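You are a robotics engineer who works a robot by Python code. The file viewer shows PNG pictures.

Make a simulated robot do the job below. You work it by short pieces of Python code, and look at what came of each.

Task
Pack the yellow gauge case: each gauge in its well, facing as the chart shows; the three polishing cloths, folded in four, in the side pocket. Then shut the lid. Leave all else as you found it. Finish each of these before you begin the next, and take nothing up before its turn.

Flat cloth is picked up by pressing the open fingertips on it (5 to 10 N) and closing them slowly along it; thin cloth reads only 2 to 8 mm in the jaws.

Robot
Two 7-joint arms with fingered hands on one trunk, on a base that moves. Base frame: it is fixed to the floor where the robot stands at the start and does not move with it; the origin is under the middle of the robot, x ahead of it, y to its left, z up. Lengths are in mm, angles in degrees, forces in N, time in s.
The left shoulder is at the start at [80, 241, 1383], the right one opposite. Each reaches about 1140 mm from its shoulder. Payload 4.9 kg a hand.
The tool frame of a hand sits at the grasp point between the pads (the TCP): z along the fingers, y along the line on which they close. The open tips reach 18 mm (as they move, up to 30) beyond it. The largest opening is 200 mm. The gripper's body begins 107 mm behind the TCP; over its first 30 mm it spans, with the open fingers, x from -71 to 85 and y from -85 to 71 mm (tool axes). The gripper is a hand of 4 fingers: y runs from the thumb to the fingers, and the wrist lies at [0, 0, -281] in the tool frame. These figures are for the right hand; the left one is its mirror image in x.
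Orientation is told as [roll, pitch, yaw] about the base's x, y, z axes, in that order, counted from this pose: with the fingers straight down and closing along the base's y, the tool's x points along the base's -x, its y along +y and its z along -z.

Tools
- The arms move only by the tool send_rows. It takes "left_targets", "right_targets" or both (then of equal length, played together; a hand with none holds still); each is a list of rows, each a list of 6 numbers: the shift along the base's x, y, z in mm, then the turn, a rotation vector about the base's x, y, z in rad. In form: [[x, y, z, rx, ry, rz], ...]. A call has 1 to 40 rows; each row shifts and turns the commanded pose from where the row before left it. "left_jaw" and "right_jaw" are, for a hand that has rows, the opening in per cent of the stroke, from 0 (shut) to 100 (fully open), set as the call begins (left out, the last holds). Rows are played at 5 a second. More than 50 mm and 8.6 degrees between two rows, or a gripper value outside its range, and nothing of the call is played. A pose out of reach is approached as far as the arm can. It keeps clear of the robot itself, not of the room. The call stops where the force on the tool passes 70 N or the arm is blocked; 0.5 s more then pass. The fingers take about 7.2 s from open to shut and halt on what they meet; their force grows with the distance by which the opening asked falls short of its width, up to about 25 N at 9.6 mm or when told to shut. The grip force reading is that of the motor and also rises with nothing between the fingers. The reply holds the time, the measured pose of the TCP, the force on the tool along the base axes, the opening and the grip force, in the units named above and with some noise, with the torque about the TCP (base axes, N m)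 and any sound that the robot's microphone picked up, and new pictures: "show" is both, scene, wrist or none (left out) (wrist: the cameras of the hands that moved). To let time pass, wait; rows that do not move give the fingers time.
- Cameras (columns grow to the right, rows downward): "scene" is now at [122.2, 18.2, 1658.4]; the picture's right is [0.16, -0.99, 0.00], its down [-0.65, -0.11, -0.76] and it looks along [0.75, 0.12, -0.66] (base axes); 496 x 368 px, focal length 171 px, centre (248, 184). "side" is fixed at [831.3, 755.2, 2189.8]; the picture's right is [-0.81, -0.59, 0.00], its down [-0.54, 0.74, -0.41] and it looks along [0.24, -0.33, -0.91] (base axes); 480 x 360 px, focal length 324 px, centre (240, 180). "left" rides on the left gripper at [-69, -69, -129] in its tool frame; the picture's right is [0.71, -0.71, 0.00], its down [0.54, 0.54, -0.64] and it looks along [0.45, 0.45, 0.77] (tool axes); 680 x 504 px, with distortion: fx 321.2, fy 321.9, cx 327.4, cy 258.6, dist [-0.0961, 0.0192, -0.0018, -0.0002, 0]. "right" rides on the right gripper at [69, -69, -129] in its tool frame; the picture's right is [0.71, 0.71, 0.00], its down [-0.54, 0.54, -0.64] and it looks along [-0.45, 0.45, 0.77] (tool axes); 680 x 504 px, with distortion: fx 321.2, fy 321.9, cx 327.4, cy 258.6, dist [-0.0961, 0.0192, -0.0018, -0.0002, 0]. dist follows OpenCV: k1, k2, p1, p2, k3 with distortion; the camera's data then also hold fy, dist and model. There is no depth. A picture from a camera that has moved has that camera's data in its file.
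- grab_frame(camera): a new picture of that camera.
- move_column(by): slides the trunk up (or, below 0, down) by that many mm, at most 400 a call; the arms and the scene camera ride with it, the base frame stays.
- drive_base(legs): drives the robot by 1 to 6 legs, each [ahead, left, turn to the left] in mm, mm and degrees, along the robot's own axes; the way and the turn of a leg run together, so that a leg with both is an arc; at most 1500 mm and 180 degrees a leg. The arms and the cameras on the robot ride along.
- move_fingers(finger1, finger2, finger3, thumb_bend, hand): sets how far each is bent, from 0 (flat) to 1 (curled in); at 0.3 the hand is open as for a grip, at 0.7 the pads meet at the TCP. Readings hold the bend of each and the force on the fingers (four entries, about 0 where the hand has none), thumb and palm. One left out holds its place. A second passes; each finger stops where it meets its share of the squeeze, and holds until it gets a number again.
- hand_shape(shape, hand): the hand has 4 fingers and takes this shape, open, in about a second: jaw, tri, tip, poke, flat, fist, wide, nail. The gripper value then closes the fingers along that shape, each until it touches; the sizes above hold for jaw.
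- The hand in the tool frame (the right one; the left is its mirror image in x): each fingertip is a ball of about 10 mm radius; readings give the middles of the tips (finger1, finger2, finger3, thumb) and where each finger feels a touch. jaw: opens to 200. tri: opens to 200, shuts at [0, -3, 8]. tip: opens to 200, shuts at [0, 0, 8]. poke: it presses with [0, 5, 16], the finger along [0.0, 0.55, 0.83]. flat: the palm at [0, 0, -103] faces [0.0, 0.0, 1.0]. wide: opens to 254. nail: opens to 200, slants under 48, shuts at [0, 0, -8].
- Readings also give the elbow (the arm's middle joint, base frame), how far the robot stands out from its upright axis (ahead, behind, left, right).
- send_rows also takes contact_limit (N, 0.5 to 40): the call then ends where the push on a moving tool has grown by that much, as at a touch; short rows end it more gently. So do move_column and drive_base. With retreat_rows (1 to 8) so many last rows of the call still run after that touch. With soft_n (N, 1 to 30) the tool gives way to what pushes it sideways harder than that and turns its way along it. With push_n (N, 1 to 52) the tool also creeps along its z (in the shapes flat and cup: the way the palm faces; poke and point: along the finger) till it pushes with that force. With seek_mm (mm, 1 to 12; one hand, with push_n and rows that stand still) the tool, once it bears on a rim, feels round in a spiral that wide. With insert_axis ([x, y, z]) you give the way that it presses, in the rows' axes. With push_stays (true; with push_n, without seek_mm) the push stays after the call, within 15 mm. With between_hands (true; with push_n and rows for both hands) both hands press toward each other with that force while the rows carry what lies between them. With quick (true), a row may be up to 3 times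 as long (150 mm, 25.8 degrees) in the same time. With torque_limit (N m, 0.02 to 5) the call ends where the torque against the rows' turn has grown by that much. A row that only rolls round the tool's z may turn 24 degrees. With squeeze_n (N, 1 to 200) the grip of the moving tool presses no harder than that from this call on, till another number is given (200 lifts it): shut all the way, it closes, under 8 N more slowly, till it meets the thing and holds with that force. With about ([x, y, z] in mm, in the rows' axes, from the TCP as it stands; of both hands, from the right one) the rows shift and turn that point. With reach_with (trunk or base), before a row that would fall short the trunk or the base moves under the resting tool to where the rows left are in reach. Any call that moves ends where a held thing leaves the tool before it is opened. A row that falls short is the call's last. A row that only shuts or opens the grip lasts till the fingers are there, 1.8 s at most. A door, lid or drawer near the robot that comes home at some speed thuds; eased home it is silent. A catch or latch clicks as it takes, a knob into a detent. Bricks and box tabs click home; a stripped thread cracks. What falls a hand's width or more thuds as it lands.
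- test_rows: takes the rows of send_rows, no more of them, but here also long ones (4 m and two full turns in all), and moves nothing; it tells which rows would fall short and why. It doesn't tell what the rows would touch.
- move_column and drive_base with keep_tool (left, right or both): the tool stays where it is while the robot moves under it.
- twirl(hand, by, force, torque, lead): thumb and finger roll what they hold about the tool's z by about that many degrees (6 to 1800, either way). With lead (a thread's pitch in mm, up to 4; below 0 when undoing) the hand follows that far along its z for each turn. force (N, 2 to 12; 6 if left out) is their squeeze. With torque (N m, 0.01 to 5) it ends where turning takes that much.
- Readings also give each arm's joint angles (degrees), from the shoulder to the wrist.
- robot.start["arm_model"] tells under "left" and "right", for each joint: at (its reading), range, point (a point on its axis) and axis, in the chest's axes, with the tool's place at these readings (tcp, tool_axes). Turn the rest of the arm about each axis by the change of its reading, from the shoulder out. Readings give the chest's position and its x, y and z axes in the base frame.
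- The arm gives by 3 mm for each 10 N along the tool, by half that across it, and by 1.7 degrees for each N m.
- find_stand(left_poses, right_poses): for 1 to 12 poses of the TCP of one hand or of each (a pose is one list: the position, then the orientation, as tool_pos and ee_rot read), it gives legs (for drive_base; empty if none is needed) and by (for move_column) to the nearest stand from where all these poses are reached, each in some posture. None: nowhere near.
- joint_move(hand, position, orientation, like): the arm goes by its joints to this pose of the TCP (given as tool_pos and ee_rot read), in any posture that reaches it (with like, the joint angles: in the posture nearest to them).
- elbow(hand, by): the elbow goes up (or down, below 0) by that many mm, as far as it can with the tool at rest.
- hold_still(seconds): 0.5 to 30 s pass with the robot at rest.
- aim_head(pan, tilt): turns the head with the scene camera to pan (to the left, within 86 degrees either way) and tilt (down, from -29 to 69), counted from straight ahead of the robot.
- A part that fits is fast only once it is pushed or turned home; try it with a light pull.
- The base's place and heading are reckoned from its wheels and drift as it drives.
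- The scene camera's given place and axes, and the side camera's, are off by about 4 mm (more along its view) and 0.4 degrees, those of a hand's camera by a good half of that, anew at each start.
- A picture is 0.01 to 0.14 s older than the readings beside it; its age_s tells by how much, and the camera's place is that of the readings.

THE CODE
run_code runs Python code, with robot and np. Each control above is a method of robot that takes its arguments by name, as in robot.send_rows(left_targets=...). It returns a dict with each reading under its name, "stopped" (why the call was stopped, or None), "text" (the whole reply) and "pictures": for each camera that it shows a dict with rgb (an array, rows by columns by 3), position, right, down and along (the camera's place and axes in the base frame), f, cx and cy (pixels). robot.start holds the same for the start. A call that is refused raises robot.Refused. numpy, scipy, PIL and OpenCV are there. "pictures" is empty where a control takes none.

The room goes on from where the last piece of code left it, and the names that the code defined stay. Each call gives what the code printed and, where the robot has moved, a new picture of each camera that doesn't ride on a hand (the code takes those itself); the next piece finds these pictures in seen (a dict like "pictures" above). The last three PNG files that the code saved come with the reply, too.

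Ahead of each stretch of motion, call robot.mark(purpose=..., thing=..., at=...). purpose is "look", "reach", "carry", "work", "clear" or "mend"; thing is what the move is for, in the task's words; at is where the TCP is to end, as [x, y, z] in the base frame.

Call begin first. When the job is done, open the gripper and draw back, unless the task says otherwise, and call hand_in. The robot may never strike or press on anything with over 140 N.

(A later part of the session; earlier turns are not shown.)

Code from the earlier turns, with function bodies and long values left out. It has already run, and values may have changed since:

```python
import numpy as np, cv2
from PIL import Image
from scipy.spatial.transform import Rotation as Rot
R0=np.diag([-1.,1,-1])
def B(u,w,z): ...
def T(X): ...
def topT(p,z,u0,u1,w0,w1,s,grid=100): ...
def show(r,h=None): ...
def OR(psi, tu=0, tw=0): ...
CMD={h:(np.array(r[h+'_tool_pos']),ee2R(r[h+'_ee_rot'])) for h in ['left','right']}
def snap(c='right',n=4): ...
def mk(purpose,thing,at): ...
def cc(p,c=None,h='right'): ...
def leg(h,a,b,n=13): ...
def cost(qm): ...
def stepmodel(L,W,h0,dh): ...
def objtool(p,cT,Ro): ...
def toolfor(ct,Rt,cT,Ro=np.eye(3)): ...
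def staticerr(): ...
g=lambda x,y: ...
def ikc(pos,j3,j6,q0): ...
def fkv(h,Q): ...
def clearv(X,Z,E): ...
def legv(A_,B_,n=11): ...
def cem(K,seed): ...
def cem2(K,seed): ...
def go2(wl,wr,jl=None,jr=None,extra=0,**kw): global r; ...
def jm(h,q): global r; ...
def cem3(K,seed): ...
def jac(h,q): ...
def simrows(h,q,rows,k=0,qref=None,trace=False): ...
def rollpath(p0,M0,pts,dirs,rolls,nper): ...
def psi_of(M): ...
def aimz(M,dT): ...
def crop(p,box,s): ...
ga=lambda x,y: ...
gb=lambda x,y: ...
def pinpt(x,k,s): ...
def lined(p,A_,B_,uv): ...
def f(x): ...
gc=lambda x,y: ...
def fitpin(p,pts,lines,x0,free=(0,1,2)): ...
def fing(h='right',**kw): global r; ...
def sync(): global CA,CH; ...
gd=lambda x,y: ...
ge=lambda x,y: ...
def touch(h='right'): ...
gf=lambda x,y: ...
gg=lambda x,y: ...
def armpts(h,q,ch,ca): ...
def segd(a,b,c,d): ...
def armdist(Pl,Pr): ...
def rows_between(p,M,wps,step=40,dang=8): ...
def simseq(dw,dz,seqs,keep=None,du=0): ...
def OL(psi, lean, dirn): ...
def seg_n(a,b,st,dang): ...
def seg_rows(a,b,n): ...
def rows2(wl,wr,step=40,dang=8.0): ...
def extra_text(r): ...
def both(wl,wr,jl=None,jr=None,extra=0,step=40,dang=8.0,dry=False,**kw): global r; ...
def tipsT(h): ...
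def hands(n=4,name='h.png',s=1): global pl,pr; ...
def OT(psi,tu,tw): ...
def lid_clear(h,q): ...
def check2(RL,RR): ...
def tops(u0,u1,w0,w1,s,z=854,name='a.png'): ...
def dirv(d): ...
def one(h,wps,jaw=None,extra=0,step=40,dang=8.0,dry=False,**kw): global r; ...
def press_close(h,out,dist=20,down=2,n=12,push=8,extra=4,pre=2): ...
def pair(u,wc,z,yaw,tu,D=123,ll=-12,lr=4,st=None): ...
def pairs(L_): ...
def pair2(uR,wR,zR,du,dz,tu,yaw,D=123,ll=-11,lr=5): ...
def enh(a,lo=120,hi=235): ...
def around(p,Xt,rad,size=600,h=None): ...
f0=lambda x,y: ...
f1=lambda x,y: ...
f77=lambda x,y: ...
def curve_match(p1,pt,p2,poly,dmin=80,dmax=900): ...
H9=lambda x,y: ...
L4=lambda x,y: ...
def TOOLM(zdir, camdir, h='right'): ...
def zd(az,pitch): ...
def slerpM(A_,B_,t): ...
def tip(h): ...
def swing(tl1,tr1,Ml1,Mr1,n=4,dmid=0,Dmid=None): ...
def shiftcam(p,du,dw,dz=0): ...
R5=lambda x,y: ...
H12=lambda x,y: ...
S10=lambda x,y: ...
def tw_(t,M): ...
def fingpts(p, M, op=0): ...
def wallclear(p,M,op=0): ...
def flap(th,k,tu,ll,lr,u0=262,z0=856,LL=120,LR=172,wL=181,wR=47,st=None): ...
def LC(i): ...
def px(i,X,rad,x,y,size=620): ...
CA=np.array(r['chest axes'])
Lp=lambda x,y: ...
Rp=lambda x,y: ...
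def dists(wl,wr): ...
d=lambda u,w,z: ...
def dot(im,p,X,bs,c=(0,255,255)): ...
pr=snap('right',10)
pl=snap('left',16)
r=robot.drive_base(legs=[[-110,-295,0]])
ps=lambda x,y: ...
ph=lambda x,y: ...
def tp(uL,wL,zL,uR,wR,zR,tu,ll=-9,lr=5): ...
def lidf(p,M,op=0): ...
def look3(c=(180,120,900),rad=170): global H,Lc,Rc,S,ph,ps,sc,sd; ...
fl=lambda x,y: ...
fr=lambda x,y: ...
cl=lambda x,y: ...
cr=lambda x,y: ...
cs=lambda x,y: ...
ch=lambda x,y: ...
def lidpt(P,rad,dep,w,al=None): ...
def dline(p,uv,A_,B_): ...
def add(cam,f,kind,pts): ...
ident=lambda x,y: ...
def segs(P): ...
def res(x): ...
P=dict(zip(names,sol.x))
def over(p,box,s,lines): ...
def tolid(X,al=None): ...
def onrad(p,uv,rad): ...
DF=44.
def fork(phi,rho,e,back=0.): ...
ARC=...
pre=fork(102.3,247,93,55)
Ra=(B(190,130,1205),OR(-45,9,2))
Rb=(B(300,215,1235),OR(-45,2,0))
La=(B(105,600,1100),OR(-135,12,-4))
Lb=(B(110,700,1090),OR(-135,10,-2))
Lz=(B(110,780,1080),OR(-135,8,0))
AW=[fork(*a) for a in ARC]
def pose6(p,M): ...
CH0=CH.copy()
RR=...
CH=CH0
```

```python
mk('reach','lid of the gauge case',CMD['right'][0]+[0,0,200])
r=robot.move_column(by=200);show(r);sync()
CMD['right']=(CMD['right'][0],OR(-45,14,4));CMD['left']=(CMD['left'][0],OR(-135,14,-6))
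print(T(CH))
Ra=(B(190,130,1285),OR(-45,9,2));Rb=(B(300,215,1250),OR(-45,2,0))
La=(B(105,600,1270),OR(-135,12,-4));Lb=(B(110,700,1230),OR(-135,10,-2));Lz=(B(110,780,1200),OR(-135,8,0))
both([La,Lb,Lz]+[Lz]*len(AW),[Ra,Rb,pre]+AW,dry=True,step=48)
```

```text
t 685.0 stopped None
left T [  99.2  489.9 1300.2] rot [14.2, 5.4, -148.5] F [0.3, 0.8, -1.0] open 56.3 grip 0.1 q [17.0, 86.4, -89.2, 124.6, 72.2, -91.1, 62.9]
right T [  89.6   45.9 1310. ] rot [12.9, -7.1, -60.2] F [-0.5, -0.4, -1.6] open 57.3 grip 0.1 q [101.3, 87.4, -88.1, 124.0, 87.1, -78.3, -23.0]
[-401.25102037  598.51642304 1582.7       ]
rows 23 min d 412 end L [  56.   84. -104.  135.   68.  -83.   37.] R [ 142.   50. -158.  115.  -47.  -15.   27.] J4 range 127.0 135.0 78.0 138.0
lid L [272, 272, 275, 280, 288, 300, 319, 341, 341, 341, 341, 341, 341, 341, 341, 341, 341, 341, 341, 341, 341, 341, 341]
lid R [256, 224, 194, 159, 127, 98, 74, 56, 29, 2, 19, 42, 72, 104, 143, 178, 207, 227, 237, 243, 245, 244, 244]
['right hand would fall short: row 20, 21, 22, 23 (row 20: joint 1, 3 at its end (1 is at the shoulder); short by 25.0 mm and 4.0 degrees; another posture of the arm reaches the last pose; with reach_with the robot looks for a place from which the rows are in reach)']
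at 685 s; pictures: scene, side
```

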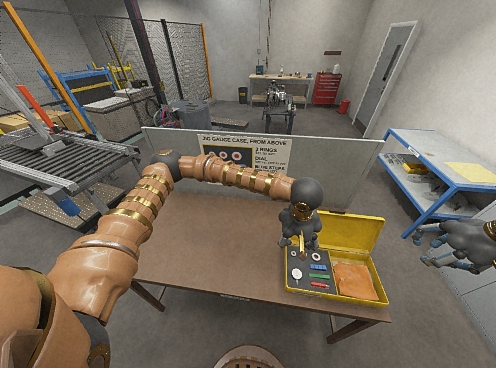

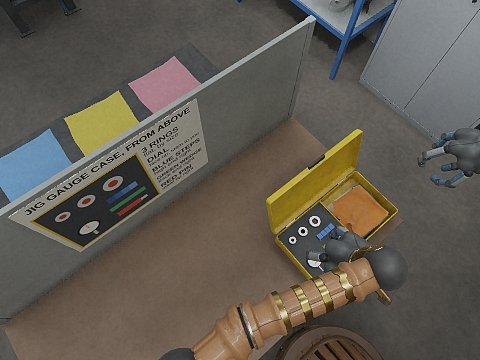

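```python
LO=np.array([-107,-66,-147,2,-164,-115,-172.]);HI=np.array([107,124,147,147,164,115,172.])
def iksolve(h,q,p,M,it=30):
    X=CA@(p-CH);q=np.array(q,float)
    x,a,J=jac(h,q)
    A=CA@M
    for _ in range(it):
        x,a,J=jac(h,q);e=np.r_[(X-x)/300,Rot.from_matrix(A@a.T).as_rotvec()]
        if np.linalg.norm(e)>0.2:e*=0.2/np.linalg.norm(e)
        q=q+np.degrees(J.T@np.linalg.solve(J@J.T+1e-5*np.eye(6),e))
    return q,np.linalg.norm(e)
def nullsweep(h,q,p,M,n=40,st=4):
    out=[]
    for sgn in (1,-1):
        qq=q.copy();prev=None;L_=[]
        for i in range(n):
            J=jac(h,qq)[2];v=np.linalg.svd(J)[2][-1]
            if prev is None:v=v*sgn*np.sign(v[0])
            elif v@prev<0:v=-v
            prev=v;qq,_=iksolve(h,qq+v*st,p,M,3);L_.append(qq.copy())
        out=L_[::-1]+[q]+out if sgn==-1 else L_
    return np.array(out)
q=np.array(r['right_joint angles']);print(iksolve('right',q,*CMD['right']))
for x in [Ra,Rb,pre]+AW:
    q,e=iksolve('right',q,*x)
    if x is pre or any(x is AW[i] for i in (5,8,10,13)):
        print('pose',T(x[0]).round())
        Q=nullsweep('right',q,*x,n=24,st=8)
        for qq in Q[::3]: print('   ',qq.round(),'margin',np.minimum(qq-LO,HI-qq).min().round(),'elbow',armpts('right',qq,CH,CA)[1].round())
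```

```text
(array([100.23618467,  87.5463721 , -88.29792093, 123.56776169,
        86.96606571, -78.49410665, -22.32724991]), np.float64(9.335337304544747e-16))
pose [ 366.  237. 1222.]
    [  -5.  118. -203.   77.  206.  -49.  -71.] margin -56.0 elbow [  82.  367. 1759.]
    [   3.  120. -190.   77.  191.  -47.  -61.] margin -43.0 elbow [  75.  321. 1770.]
    [  11.  120. -177.   77.  175.  -47.  -51.] margin -30.0 elbow [  68.  275. 1772.]
    [  18.  119. -164.   77.  159.  -48.  -41.] margin -17.0 elbow [  60.  229. 1765.]
    [  26.  116. -150.   77.  144.  -52.  -32.] margin -3.0 elbow [  51.  183. 1747.]
    [  33.  111. -136.   77.  129.  -58.  -24.] margin 11.0 elbow [  40.  139. 1717.]
    [  39.  105. -123.   77.  115.  -66.  -18.] margin 19.0 elbow [  28.   99. 1672.]
    [  43.   96. -109.   77.  102.  -76.  -15.] margin 28.0 elbow [  17.   71. 1613.]
    [ 45.  86. -95.  77.  89. -87. -14.] margin 28.0 elbow [   8.   61. 1546.]
    [ 45.  76. -82.  77.  76. -97. -15.] margin 18.0 elbow [   2.   70. 1478.]
    [  42.   67.  -68.   77.   62. -107.  -19.] margin 8.0 elbow [  -0.   97. 1418.]
    [  38.   59.  -53.   77.   49. -115.  -25.] margin -0.0 elbow [1.00e+00 1.36e+02 1.37e+03]
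    [  31.   53.  -39.   77.   35. -121.  -33.] margin -6.0 elbow [   4.  180. 1338.]
    [  23.   49.  -24.   77.   21. -125.  -41.] margin -10.0 elbow [   9.  226. 1318.]
    [  14.   47.   -9.   77.    7. -127.  -50.] margin -12.0 elbow [  16.  271. 1308.]
    [   5.   47.    6.   77.   -6. -127.  -58.] margin -12.0 elbow [  23.  315. 1307.]
    [  -4.   49.   21.   77.  -20. -125.  -67.] margin -10.0 elbow [  31.  360. 1316.]
pose [ 179.  240. 1155.]
    [  17.  129. -177.  127.  -11.  -18.  129.] margin -30.0 elbow [  26.  238. 1830.]
    [  23.  128. -171.  127.    4.  -17.  112.] margin -24.0 elbow [  15.  204. 1826.]
    [  30.  127. -164.  127.   18.  -18.   95.] margin -17.0 elbow [   3.  170. 1820.]
    [  36.  125. -157.  127.   31.  -21.   78.] margin -10.0 elbow [ -12.  132. 1808.]
    [  44.  122. -148.  127.   43.  -26.   62.] margin -1.0 elbow [ -34.   86. 1786.]
    [  53.  116. -138.  127.   51.  -34.   47.] margin 8.0 elbow [ -64.   32. 1746.]
    [  62.  106. -127.  127.   55.  -44.   34.] margin 18.0 elbow [-104.  -21. 1683.]
    [  70.   94. -117.  127.   56.  -57.   23.] margin 20.0 elbow [-148.  -57. 1596.]
    [  76.   81. -109.  127.   54.  -70.   13.] margin 20.0 elbow [-190.  -64. 1495.]
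    [  80.   66. -101.  127.   50.  -83.    3.] margin 20.0 elbow [-223.  -39. 1392.]
    [ 82.  51. -93. 127.  43. -94.  -8.] margin 20.0 elbow [-245.   15. 1299.]
    [  82.   37.  -85.  127.   35. -104.  -20.] margin 11.0 elbow [-253.   89. 1227.]
    [  77.   25.  -74.  127.   26. -111.  -32.] margin 4.0 elbow [-250.  168. 1181.]
    [  67.   17.  -59.  127.   18. -114.  -42.] margin 1.0 elbow [-241.  231. 1159.]
    [  53.   12.  -42.  127.   13. -116.  -48.] margin -1.0 elbow [-233.  270. 1151.]
    [  38.   10.  -25.  127.    9. -117.  -52.] margin -2.0 elbow [-227.  296. 1148.]
    [  22.   10.   -7.  127.    7. -117.  -56.] margin -2.0 elbow [-222.  317. 1148.]
pose [  78.  241. 1067.]
    [  -4.   98. -201.  137.  -15.  -81.  151.] margin -54.0 elbow [ 117.  363. 1606.]
    [  10.  102. -191.  137.  -17.  -77.  136.] margin -44.0 elbow [ 105.  259. 1636.]
    [  25.  104. -181.  137.  -18.  -72.  121.] margin -34.0 elbow [  69.  159. 1646.]
    [  40.  102. -170.  137.  -17.  -68.  105.] margin -23.0 elbow [  13.   70. 1637.]
    [  54.   99. -161.  137.  -15.  -64.   89.] margin -14.0 elbow [ -58.   -2. 1611.]
    [  67.   93. -152.  137.  -12.  -60.   73.] margin -5.0 elbow [-140.  -53. 1569.]
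    [  79.   86. -146.  137.   -7.  -57.   55.] margin 1.0 elbow [-226.  -78. 1515.]
    [  90.   78. -140.  137.   -2.  -56.   38.] margin 7.0 elbow [-309.  -76. 1452.]
    [ 101.   68. -137.  137.    3.  -56.   20.] margin 6.0 elbow [-384.  -48. 1386.]
    [ 112.   58. -135.  137.    9.  -58.    2.] margin -5.0 elbow [-445.    6. 1321.]
    [ 125.   48. -135.  137.   13.  -61.  -15.] margin -18.0 elbow [-488.   81. 1261.]
    [ 139.   39. -139.  137.   16.  -64.  -31.] margin -32.0 elbow [-509.  167. 1214.]
    [ 155.   32. -146.  137.   17.  -68.  -44.] margin -48.0 elbow [-509.  250. 1183.]
    [ 173.   27. -157.  137.   18.  -71.  -55.] margin -66.0 elbow [-497.  320. 1166.]
    [ 191.   25. -169.  137.   18.  -74.  -64.] margin -84.0 elbow [-478.  378. 1158.]
    [ 209.   24. -182.  137.   17.  -76.  -72.] margin -102.0 elbow [-455.  429. 1157.]
    [ 228.   25. -195.  137.   17.  -79.  -80.] margin -121.0 elbow [-425.  478. 1161.]
pose [  49.  241. 1007.]
    [   3.   82. -195.  129.  -11. -100.  144.] margin -48.0 elbow [ 105.  312. 1480.]
    [  18.   85. -189.  129.  -19.  -96.  129.] margin -42.0 elbow [  87.  209. 1502.]
    [  32.   86. -181.  129.  -26.  -90.  114.] margin -34.0 elbow [  40.  110. 1511.]
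    [  47.   86. -174.  129.  -32.  -82.  100.] margin -27.0 elbow [ -32.   27. 1506.]
    [  63.   83. -167.  129.  -35.  -73.   86.] margin -20.0 elbow [-125.  -34. 1486.]
    [  77.   79. -160.  129.  -36.  -64.   72.] margin -13.0 elbow [-228.  -65. 1454.]
    [  92.   73. -155.  129.  -35.  -54.   57.] margin -8.0 elbow [-330.  -63. 1414.]
    [ 105.   67. -152.  129.  -30.  -46.   40.] margin -5.0 elbow [-418.  -34. 1371.]
    [ 117.   61. -150.  129.  -23.  -40.   23.] margin -10.0 elbow [-485.   14. 1331.]
    [ 128.   55. -150.  129.  -14.  -37.    5.] margin -21.0 elbow [-532.   70. 1297.]
    [ 139.   51. -151.  129.   -3.  -35.  -13.] margin -32.0 elbow [-562.  130. 1268.]
    [ 150.   46. -153.  129.    7.  -35.  -30.] margin -43.0 elbow [-580.  194. 1243.]
    [ 163.   42. -157.  129.   17.  -38.  -47.] margin -56.0 elbow [-585.  262. 1223.]
    [ 177.   38. -162.  129.   25.  -41.  -63.] margin -70.0 elbow [-576.  333. 1206.]
    [ 193.   36. -169.  129.   30.  -46.  -77.] margin -86.0 elbow [-554.  404. 1195.]
    [ 211.   35. -178.  129.   34.  -52.  -89.] margin -104.0 elbow [-519.  469. 1191.]
    [ 229.   35. -187.  129.   36.  -59. -100.] margin -122.0 elbow [-471.  529. 1193.]
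pose [ 36. 241. 943.]
    [  21.   71. -188.  115.  -21. -106.  127.] margin -41.0 elbow [  48.  200. 1395.]
    [  35.   72. -183.  115.  -32. -100.  114.] margin -36.0 elbow [   5.  113. 1404.]
    [  49.   72. -178.  115.  -42.  -91.  102.] margin -31.0 elbow [ -65.   38. 1405.]
    [  65.   71. -172.  115.  -50.  -80.   91.] margin -25.0 elbow [-155.  -16. 1395.]
    [  80.   68. -167.  115.  -56.  -67.   81.] margin -20.0 elbow [-259.  -40. 1376.]
    [  96.   64. -162.  115.  -60.  -53.   71.] margin -15.0 elbow [-363.  -30. 1350.]
    [ 112.   59. -159.  115.  -61.  -40.   60.] margin -12.0 elbow [-455.   11. 1319.]
    [ 126.   55. -158.  115.  -59.  -27.   48.] margin -19.0 elbow [-524.   72. 1289.]
    [ 138.   51. -158.  115.  -50.  -19.   32.] margin -31.0 elbow [-562.  130. 1268.]
    [ 146.   48. -158.  115.  -37.  -14.   14.] margin -39.0 elbow [-579.  171. 1255.]
    [ 151.   47. -159.  115.  -22.  -12.   -4.] margin -44.0 elbow [-587.  199. 1246.]
    [ 155.   46. -159.  115.   -7.  -11.  -22.] margin -48.0 elbow [-592.  222. 1240.]
    [ 159.   45. -160.  115.    9.  -11.  -39.] margin -52.0 elbow [-594.  244. 1235.]
    [ 164.   43. -161.  115.   24.  -12.  -57.] margin -57.0 elbow [-596.  268. 1229.]
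    [ 170.   42. -162.  115.   39.  -14.  -75.] margin -63.0 elbow [-595.  299. 1222.]
    [ 180.   40. -165.  115.   51.  -19.  -92.] margin -73.0 elbow [-588.  346. 1214.]
    [ 194.   38. -169.  115.   59.  -28. -106.] margin -87.0 elbow [-568.  410. 1204.]
at 685 s; pictures: none, as the robot has not moved
```

```python
def margins(wps,off):
    global CH
    C0=CH.copy();CH=C0+off
    q=np.array(r['right_joint angles']);q,_=iksolve('right',q,CMD['right'][0]+off,CMD['right'][1]);out=[]
    for x in wps:
        q,e=iksolve('right',q,*x[:2])
        for _ in range(25):
            J=jac('right',q)[2];v=np.linalg.svd(J)[2][-1]
            cost=lambda q:np.sum(np.exp(-np.minimum(q-LO,HI-q)/8))
            c=[cost(q+s*v*2) for s in (-1,0,1)];k=np.argmin(c)-1
            if k==0:break
            q,e=iksolve('right',q+k*v*2,*x[:2],2)
        out.append(np.minimum(q-LO,HI-q).min())
    CH=C0;return np.round(out),q.round()
def arc(eend): return [(ph_,rh,e_+(eend-28)*np.clip((86.4-ph_)/86.2,0,1)) for ph_,rh,e_ in ARC]
for eend,off in [(28,(0,0,0)),(42,(0,0,0)),(28,(-100,0,0)),(35,(-100,0,0)),(28,(0,-120,0)),(28,(-80,-100,0)),(32,(-80,-100,0)),(28,(-100,-60,0)),(28,(0,-200,0))]:
    print(eend,off,*margins([Ra,Rb,pre]+[fork(*a) for a in arc(eend)],d(*off)))
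```

```text
28 (0, 0, 0) [ 27.  33.  33.  35.  35.  36.  38.  30.  20.  13.  10.   8.  -0.  -6.
  -9. -12. -13.] [ 107.   61. -160.  115.  -61.  -44.   64.]
42 (0, 0, 0) [27. 33. 33. 35. 35. 36. 38. 32. 23. 16. 12. 11.  7.  1. -2. -5. -7.] [ 101.   64. -154.  121.  -30.  -45.   44.]
28 (-100, 0, 0) [34. 33. 32. 34. 35. 36. 39. 41. 35. 26. 21. 19. 12.  6.  3.  0. -2.] [  97.   57. -149.  110.  -49.  -42.   59.]
35 (-100, 0, 0) [34. 33. 32. 34. 35. 36. 38. 41. 37. 28. 23. 21. 15. 10.  6.  3.  2.] [  95.   59. -145.  113.  -33.  -42.   47.]
28 (0, -120, 0) [ 25.  33.  32.  36.  36.  36.  38.  28.  18.  11.   7.   8.  -2.  -8.
 -13. -15. -17.] [  84.   55. -164.  117.  -53.  -70.   64.]
28 (-80, -100, 0) [34. 33. 32. 34. 35. 36. 38. 40. 30. 22. 17. 16. 10.  3. -1. -4. -6.] [  88.   52. -153.  113.  -48.  -57.   57.]
32 (-80, -100, 0) [34. 33. 32. 34. 35. 36. 38. 39. 31. 22. 17. 16. 12.  5.  1. -2. -4.] [  87.   53. -151.  115.  -41.  -57.   52.]
28 (-100, -60, 0) [34. 33. 32. 34. 35. 36. 39. 41. 33. 25. 20. 18. 12.  6.  2. -1. -3.] [  93.   53. -150.  111.  -47.  -49.   55.]
28 (0, -200, 0) [ 23.  33.  33.  35.  35.  36.  37.  29.  19.  12.   9.   9.   1.  -5.
  -9. -12. -13.] [  55.   53. -160.  116.  -41.  -91.   73.]
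at 685 s; pictures: none, as the robot has not moved
```

```python
for eend,off in [(35,(-130,0,0)),(38,(-130,0,0)),(38,(-150,0,0)),(38,(-130,60,0)),(38,(-100,100,0)),(38,(0,150,0)),(38,(0,250,0)),(38,(-110,0,-100)),(32,(-110,0,-100)),(38,(0,0,-80))]:
    print(eend,off,*margins([Ra,Rb,pre]+[fork(*a) for a in arc(eend)],d(*off)))
print(r['text'][:1500])
```

```text
35 (-130, 0, 0) [35. 33. 27. 26. 35. 36. 39. 41. 42. 33. 27. 24. 19. 13.  9.  7.  5.] [  91.   58. -142.  110.  -30.  -42.   46.]
38 (-130, 0, 0) [35. 33. 27. 26. 35. 36. 38. 40. 42. 34. 28. 25. 20. 15. 11.  9.  7.] [  91.   58. -140.  111.  -23.  -42.   40.]
38 (-150, 0, 0) [35. 33. 12. 34. 34. 35. 39. 41. 43. 37. 31. 28. 22. 17. 13. 11.  9.] [  90.   57. -138.  109.  -21.  -41.   38.]
38 (-130, 60, 0) [  35.   33.   13.   12. -149. -133. -120. -115. -113. -115. -118. -124.
 -130. -136. -142. -146. -149.] [211. 273.  -1. 108. -26. -71. 123.]
38 (-100, 100, 0) [35. 33. 31. 33. 35. 36. 39. 42. 34. 29. 25. 21. 16. 12.  8.  7.  5.] [  96.   66. -142.  108.  -28.  -31.   49.]
38 (0, 150, 0) [21. 33. 32. 35. 35. 36. 36. 29. 23. 20. 16. 11.  6.  2. -1. -2. -3.] [ 106.   73. -150.  111.  -47.  -27.   64.]
38 (0, 250, 0) [21. 34. 31. 34. 35. 36. 33. 25. 20. 16. 13. 10.  7.  4.  2.  1. -0.] [ 105.   77. -147.  101.  -67.  -18.   90.]
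38 (-110, 0, -100) [29. 27. 26. 29. 30. 30. 33. 35. 36. 26. 19. 14. 13. 14. 14. 11.  8.] [  91.   68. -139.  126.  -16.  -50.   39.]
32 (-110, 0, -100) [29. 27. 26. 29. 30. 30. 33. 36. 34. 24. 17. 13. 12. 14. 10.  7.  5.] [  93.   67. -142.  125.  -29.  -49.   46.]
38 (0, 0, -80) [27. 28. 28. 32. 31. 31. 33. 29. 19. 11.  5.  3.  3.  4. -1. -4. -6.] [ 101.   70. -153.  131.  -32.  -50.   46.]
t: 685.0
left_tool_pos: [722.9, 454.8, 1300.2]
left_ee_rot: [14.2, 5.4, -148.5]
left_ft_force: [0.3, 0.8, -1.0]
left_wrist_torque: [-0.14, 0.04, -0.14]
left_opening: 56.3
left_grip_force: 0.1
left_shape: jaw
left_bend: [0.58, 0.59, 0.59, 0.58]
left_finger forces: [0.1, 0.1, 0.1, 0.0, 0.0, 0.0]
left_fingertips: [[-37.8, -0.4, 8.8], [-0.2, 37.7, 8.4], [37.9, 0.2, 8.0], [0.5, -38.3, 8.2]]
left_joint angles: [17.0, 86.4, -89.2, 124.6, 72.2, -91.1, 62.9]
left_elbow: [848.0, 875.0, 1555.0]
right_tool_pos: [603.2, 27.2, 1310.0]
right_ee_rot: [12.9, -7.1, -60.2]
right_ft_force: [-0.5, -0.4, -1.6]
right_wrist_torque: [-0.05, -0.04, 0.11]
right_opening: 57.3
right_grip_force: 0.1
right_shape: jaw
right_bend: [0.59, 0.59, 0.59, 0.58]
right_finger forces: [0.0, 0.1, 0.0, 0.0, 0.0, 0.1]
right_fingertips: [[37.2, -0.3, 7.7], [-0.4, 38.8, 8.1], [-38.7, -0.4, 8.1], [0.2, -37.5, 8.0]]
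right_joint angles: [101.3, 87.4, -88.1, 124.0, 87.1, -78.3, -23.0]
right_elbow: [113.0, 18.0, 1564.0]
trunk travel left (down, up): [-601.0, 239.0]
robot x, y, heading: [260.5, 690.8, -15.1]
stands out: [600.0, 300.0, 400.0, 760.0]
chest position: [265.2, 684.5, 1582.7]
chest axes: [[0.9654, -0.2607, -0.0035], [0.2607, 0.9654, 0.0026], [0.0027, -0.0034, 1.0]]
head pan, tilt: [9.4, 40.6]
at 685 s; pictures: none, as the robot has not moved
```

```python
print(*margins([Ra,Rb,pre]+[fork(*a) for a in arc(40)],d(-115,0,0)))
mk('reach','lid of the gauge case',CMD['right'][0]+d(-115,0,0))
r=robot.drive_base(legs=[[-115,0,0]]);show(r);sync()
print(r['robot x, y, heading'],T(CH))
hands(6,'h.png');Lc=cc(pl,h='left');Rc=cc(pr)
Image.fromarray(np.hstack([over(Lc,(0,0,440,440),2,segs(P).values()),over(Rc,(240,0,680,440),2,segs(P).values())])).save('c.png')
```

```text
[35. 33. 31. 33. 35. 36. 38. 40. 40. 32. 26. 24. 19. 14. 10.  8.  6.] [  92.   59. -141.  113.  -20.  -43.   39.]
t 686.8 stopped None
left T [ -19.   492.  1302.1] rot [14.3, 5.6, -148.5] F [0.1, 1.8, -1.4] open 56.3 grip 0.1 q [17.0, 86.4, -89.2, 124.7, 72.1, -91.2, 62.9]
right T [ -28.9   47.8 1312.8] rot [13.1, -7.3, -60.2] F [0.3, 0.3, -1.0] open 57.3 grip 0.0 q [101.4, 87.4, -88.0, 124.1, 87.2, -78.3, -23.0]
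[152.2, 719.5, -15.1] [-520.25322972  600.38033526 1582.8       ]
at 687 s; pictures: scene, side, h.png, c.png
```

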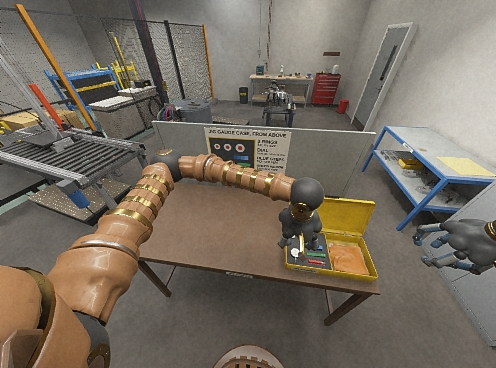

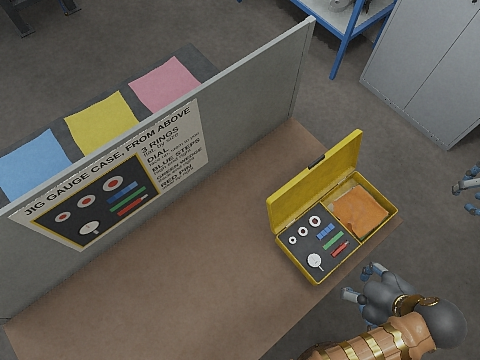

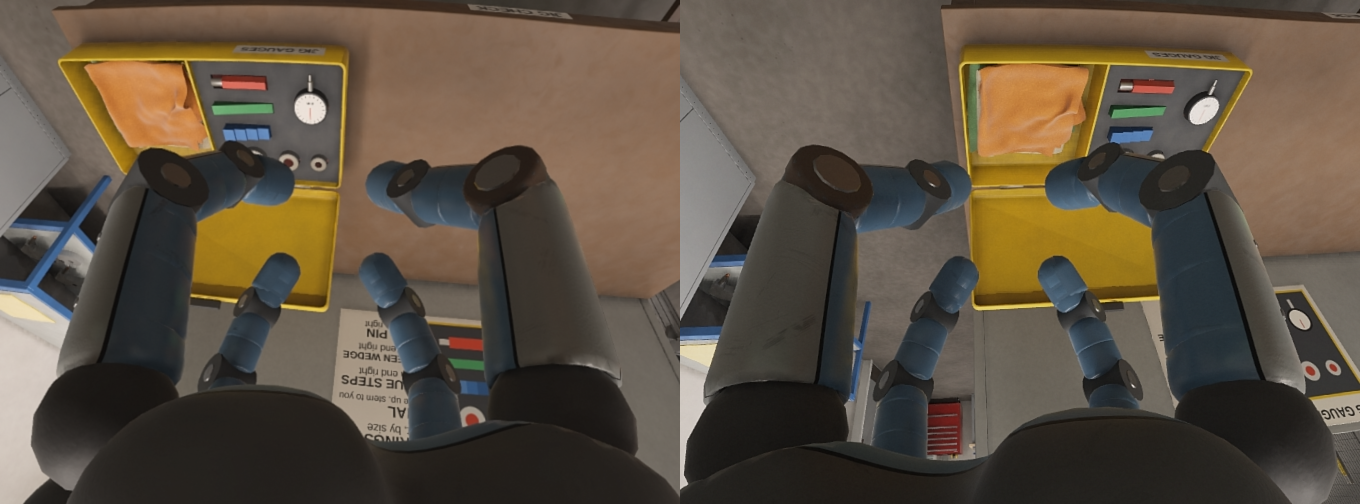

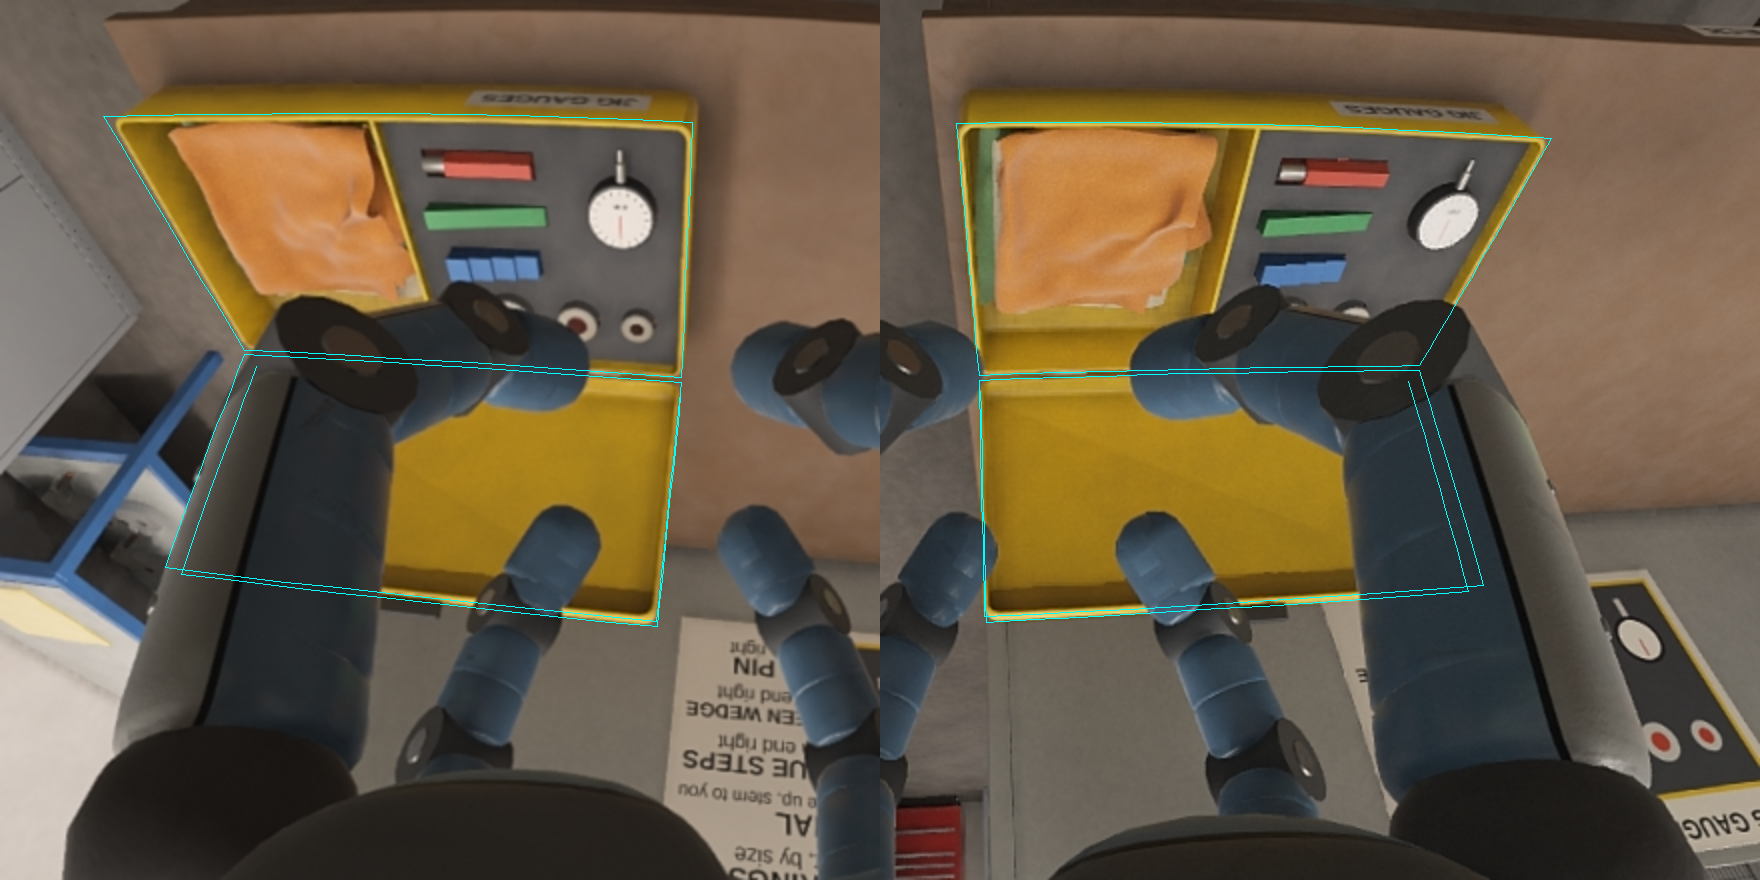

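```python
hands(16,'h.png');Lc=cc(pl,h='left');Rc=cc(pr)
Image.fromarray(np.hstack([crop(pl,(70,50,230,170),5),crop(pr,(275,50,435,170),5)])).save('a.png')
sd=snap('side',24);S=shiftcam(sd,-2.9,-17.2)
Image.fromarray(topT(S,905,20,310,-20,500,2.8,0)).save('b.png')
```

```text
at 687 s; pictures: h.png, a.png, b.png
```

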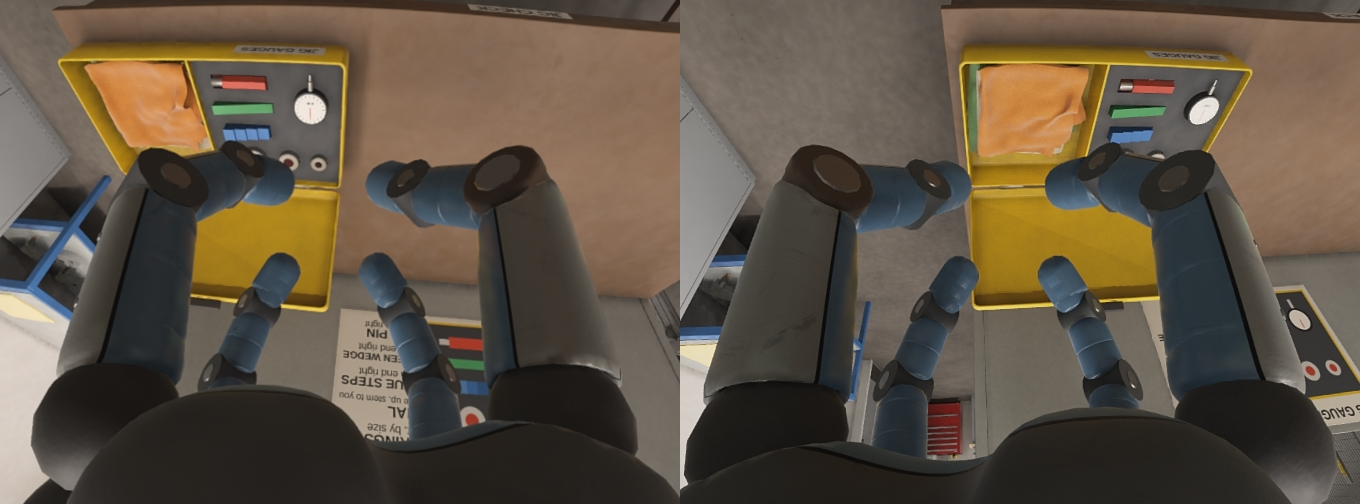

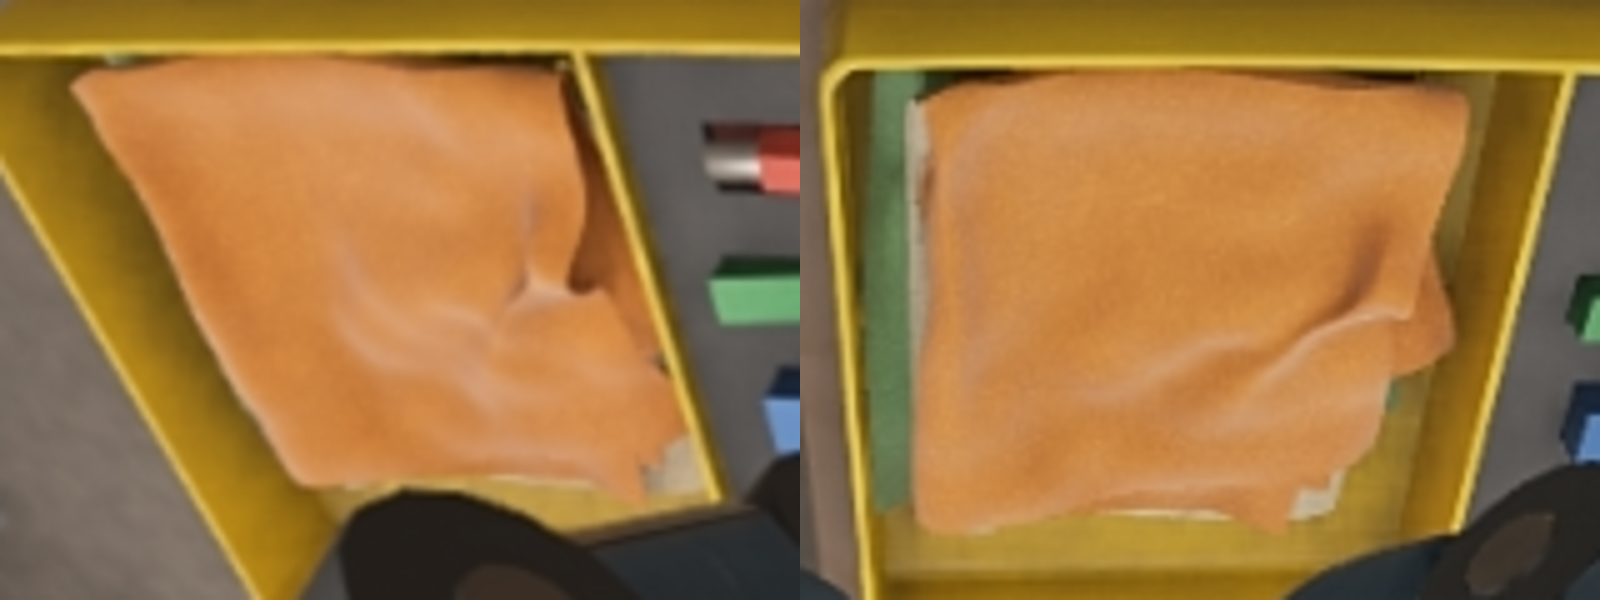

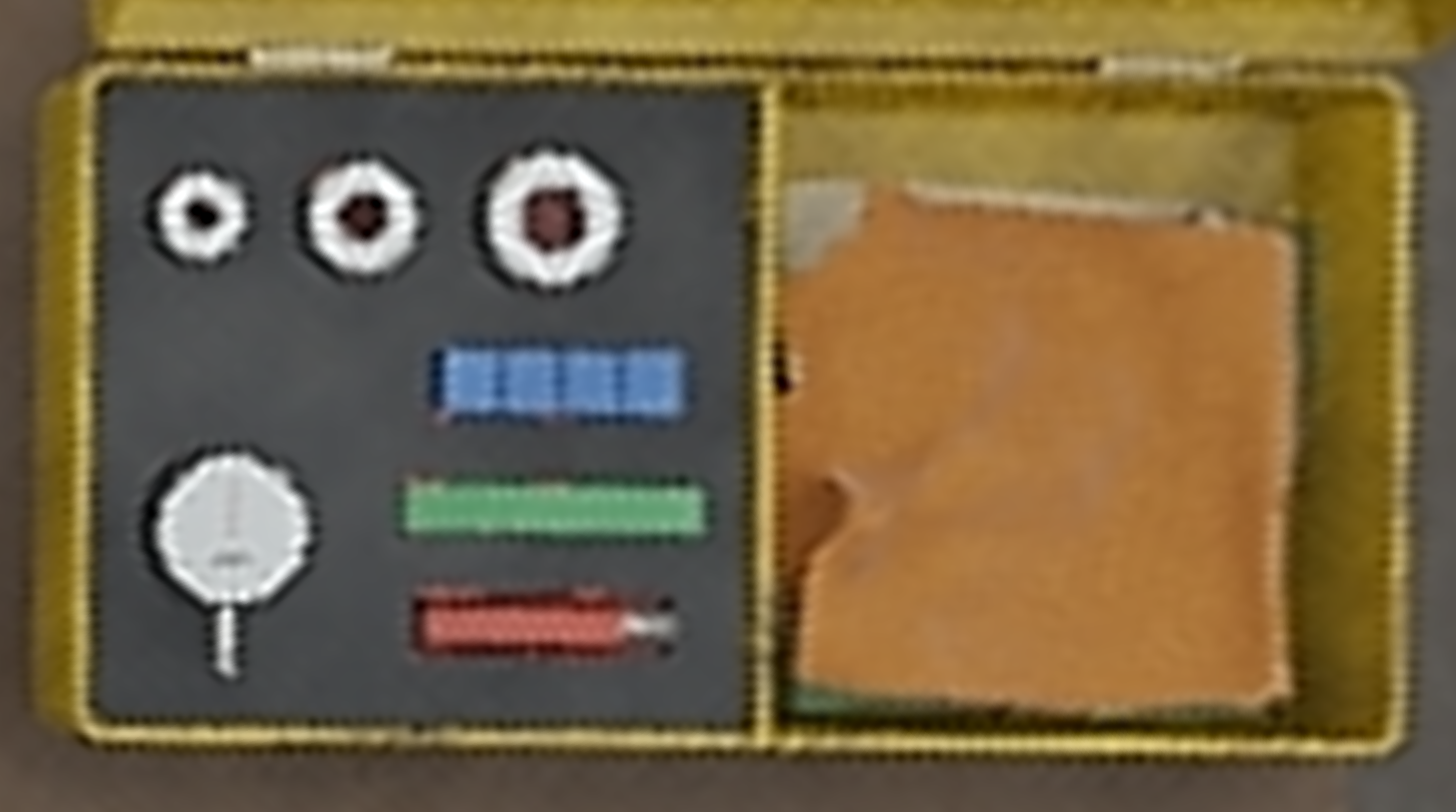

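```python
import os,glob
fs=sorted(glob.glob('/workdir/runs/start0/*'),key=os.path.getmtime)
print(os.getcwd(),len(fs));print([os.path.basename(f) for f in fs[-90:]])
```

```text
/workdir/runs/start0 18
['now.json', 'printed.txt', 'left.png', 'right.png', 'scene_c.png', 'side_c.png', 'side.png', 'scene.png', 'l.png', 'r.png', 'h1.png', 'sd.png', 'sc.png', 'c.png', 'h.png', 'a.png', 'pics', 'b.png']
at 687 s; pictures: none, as the robot has not moved
```

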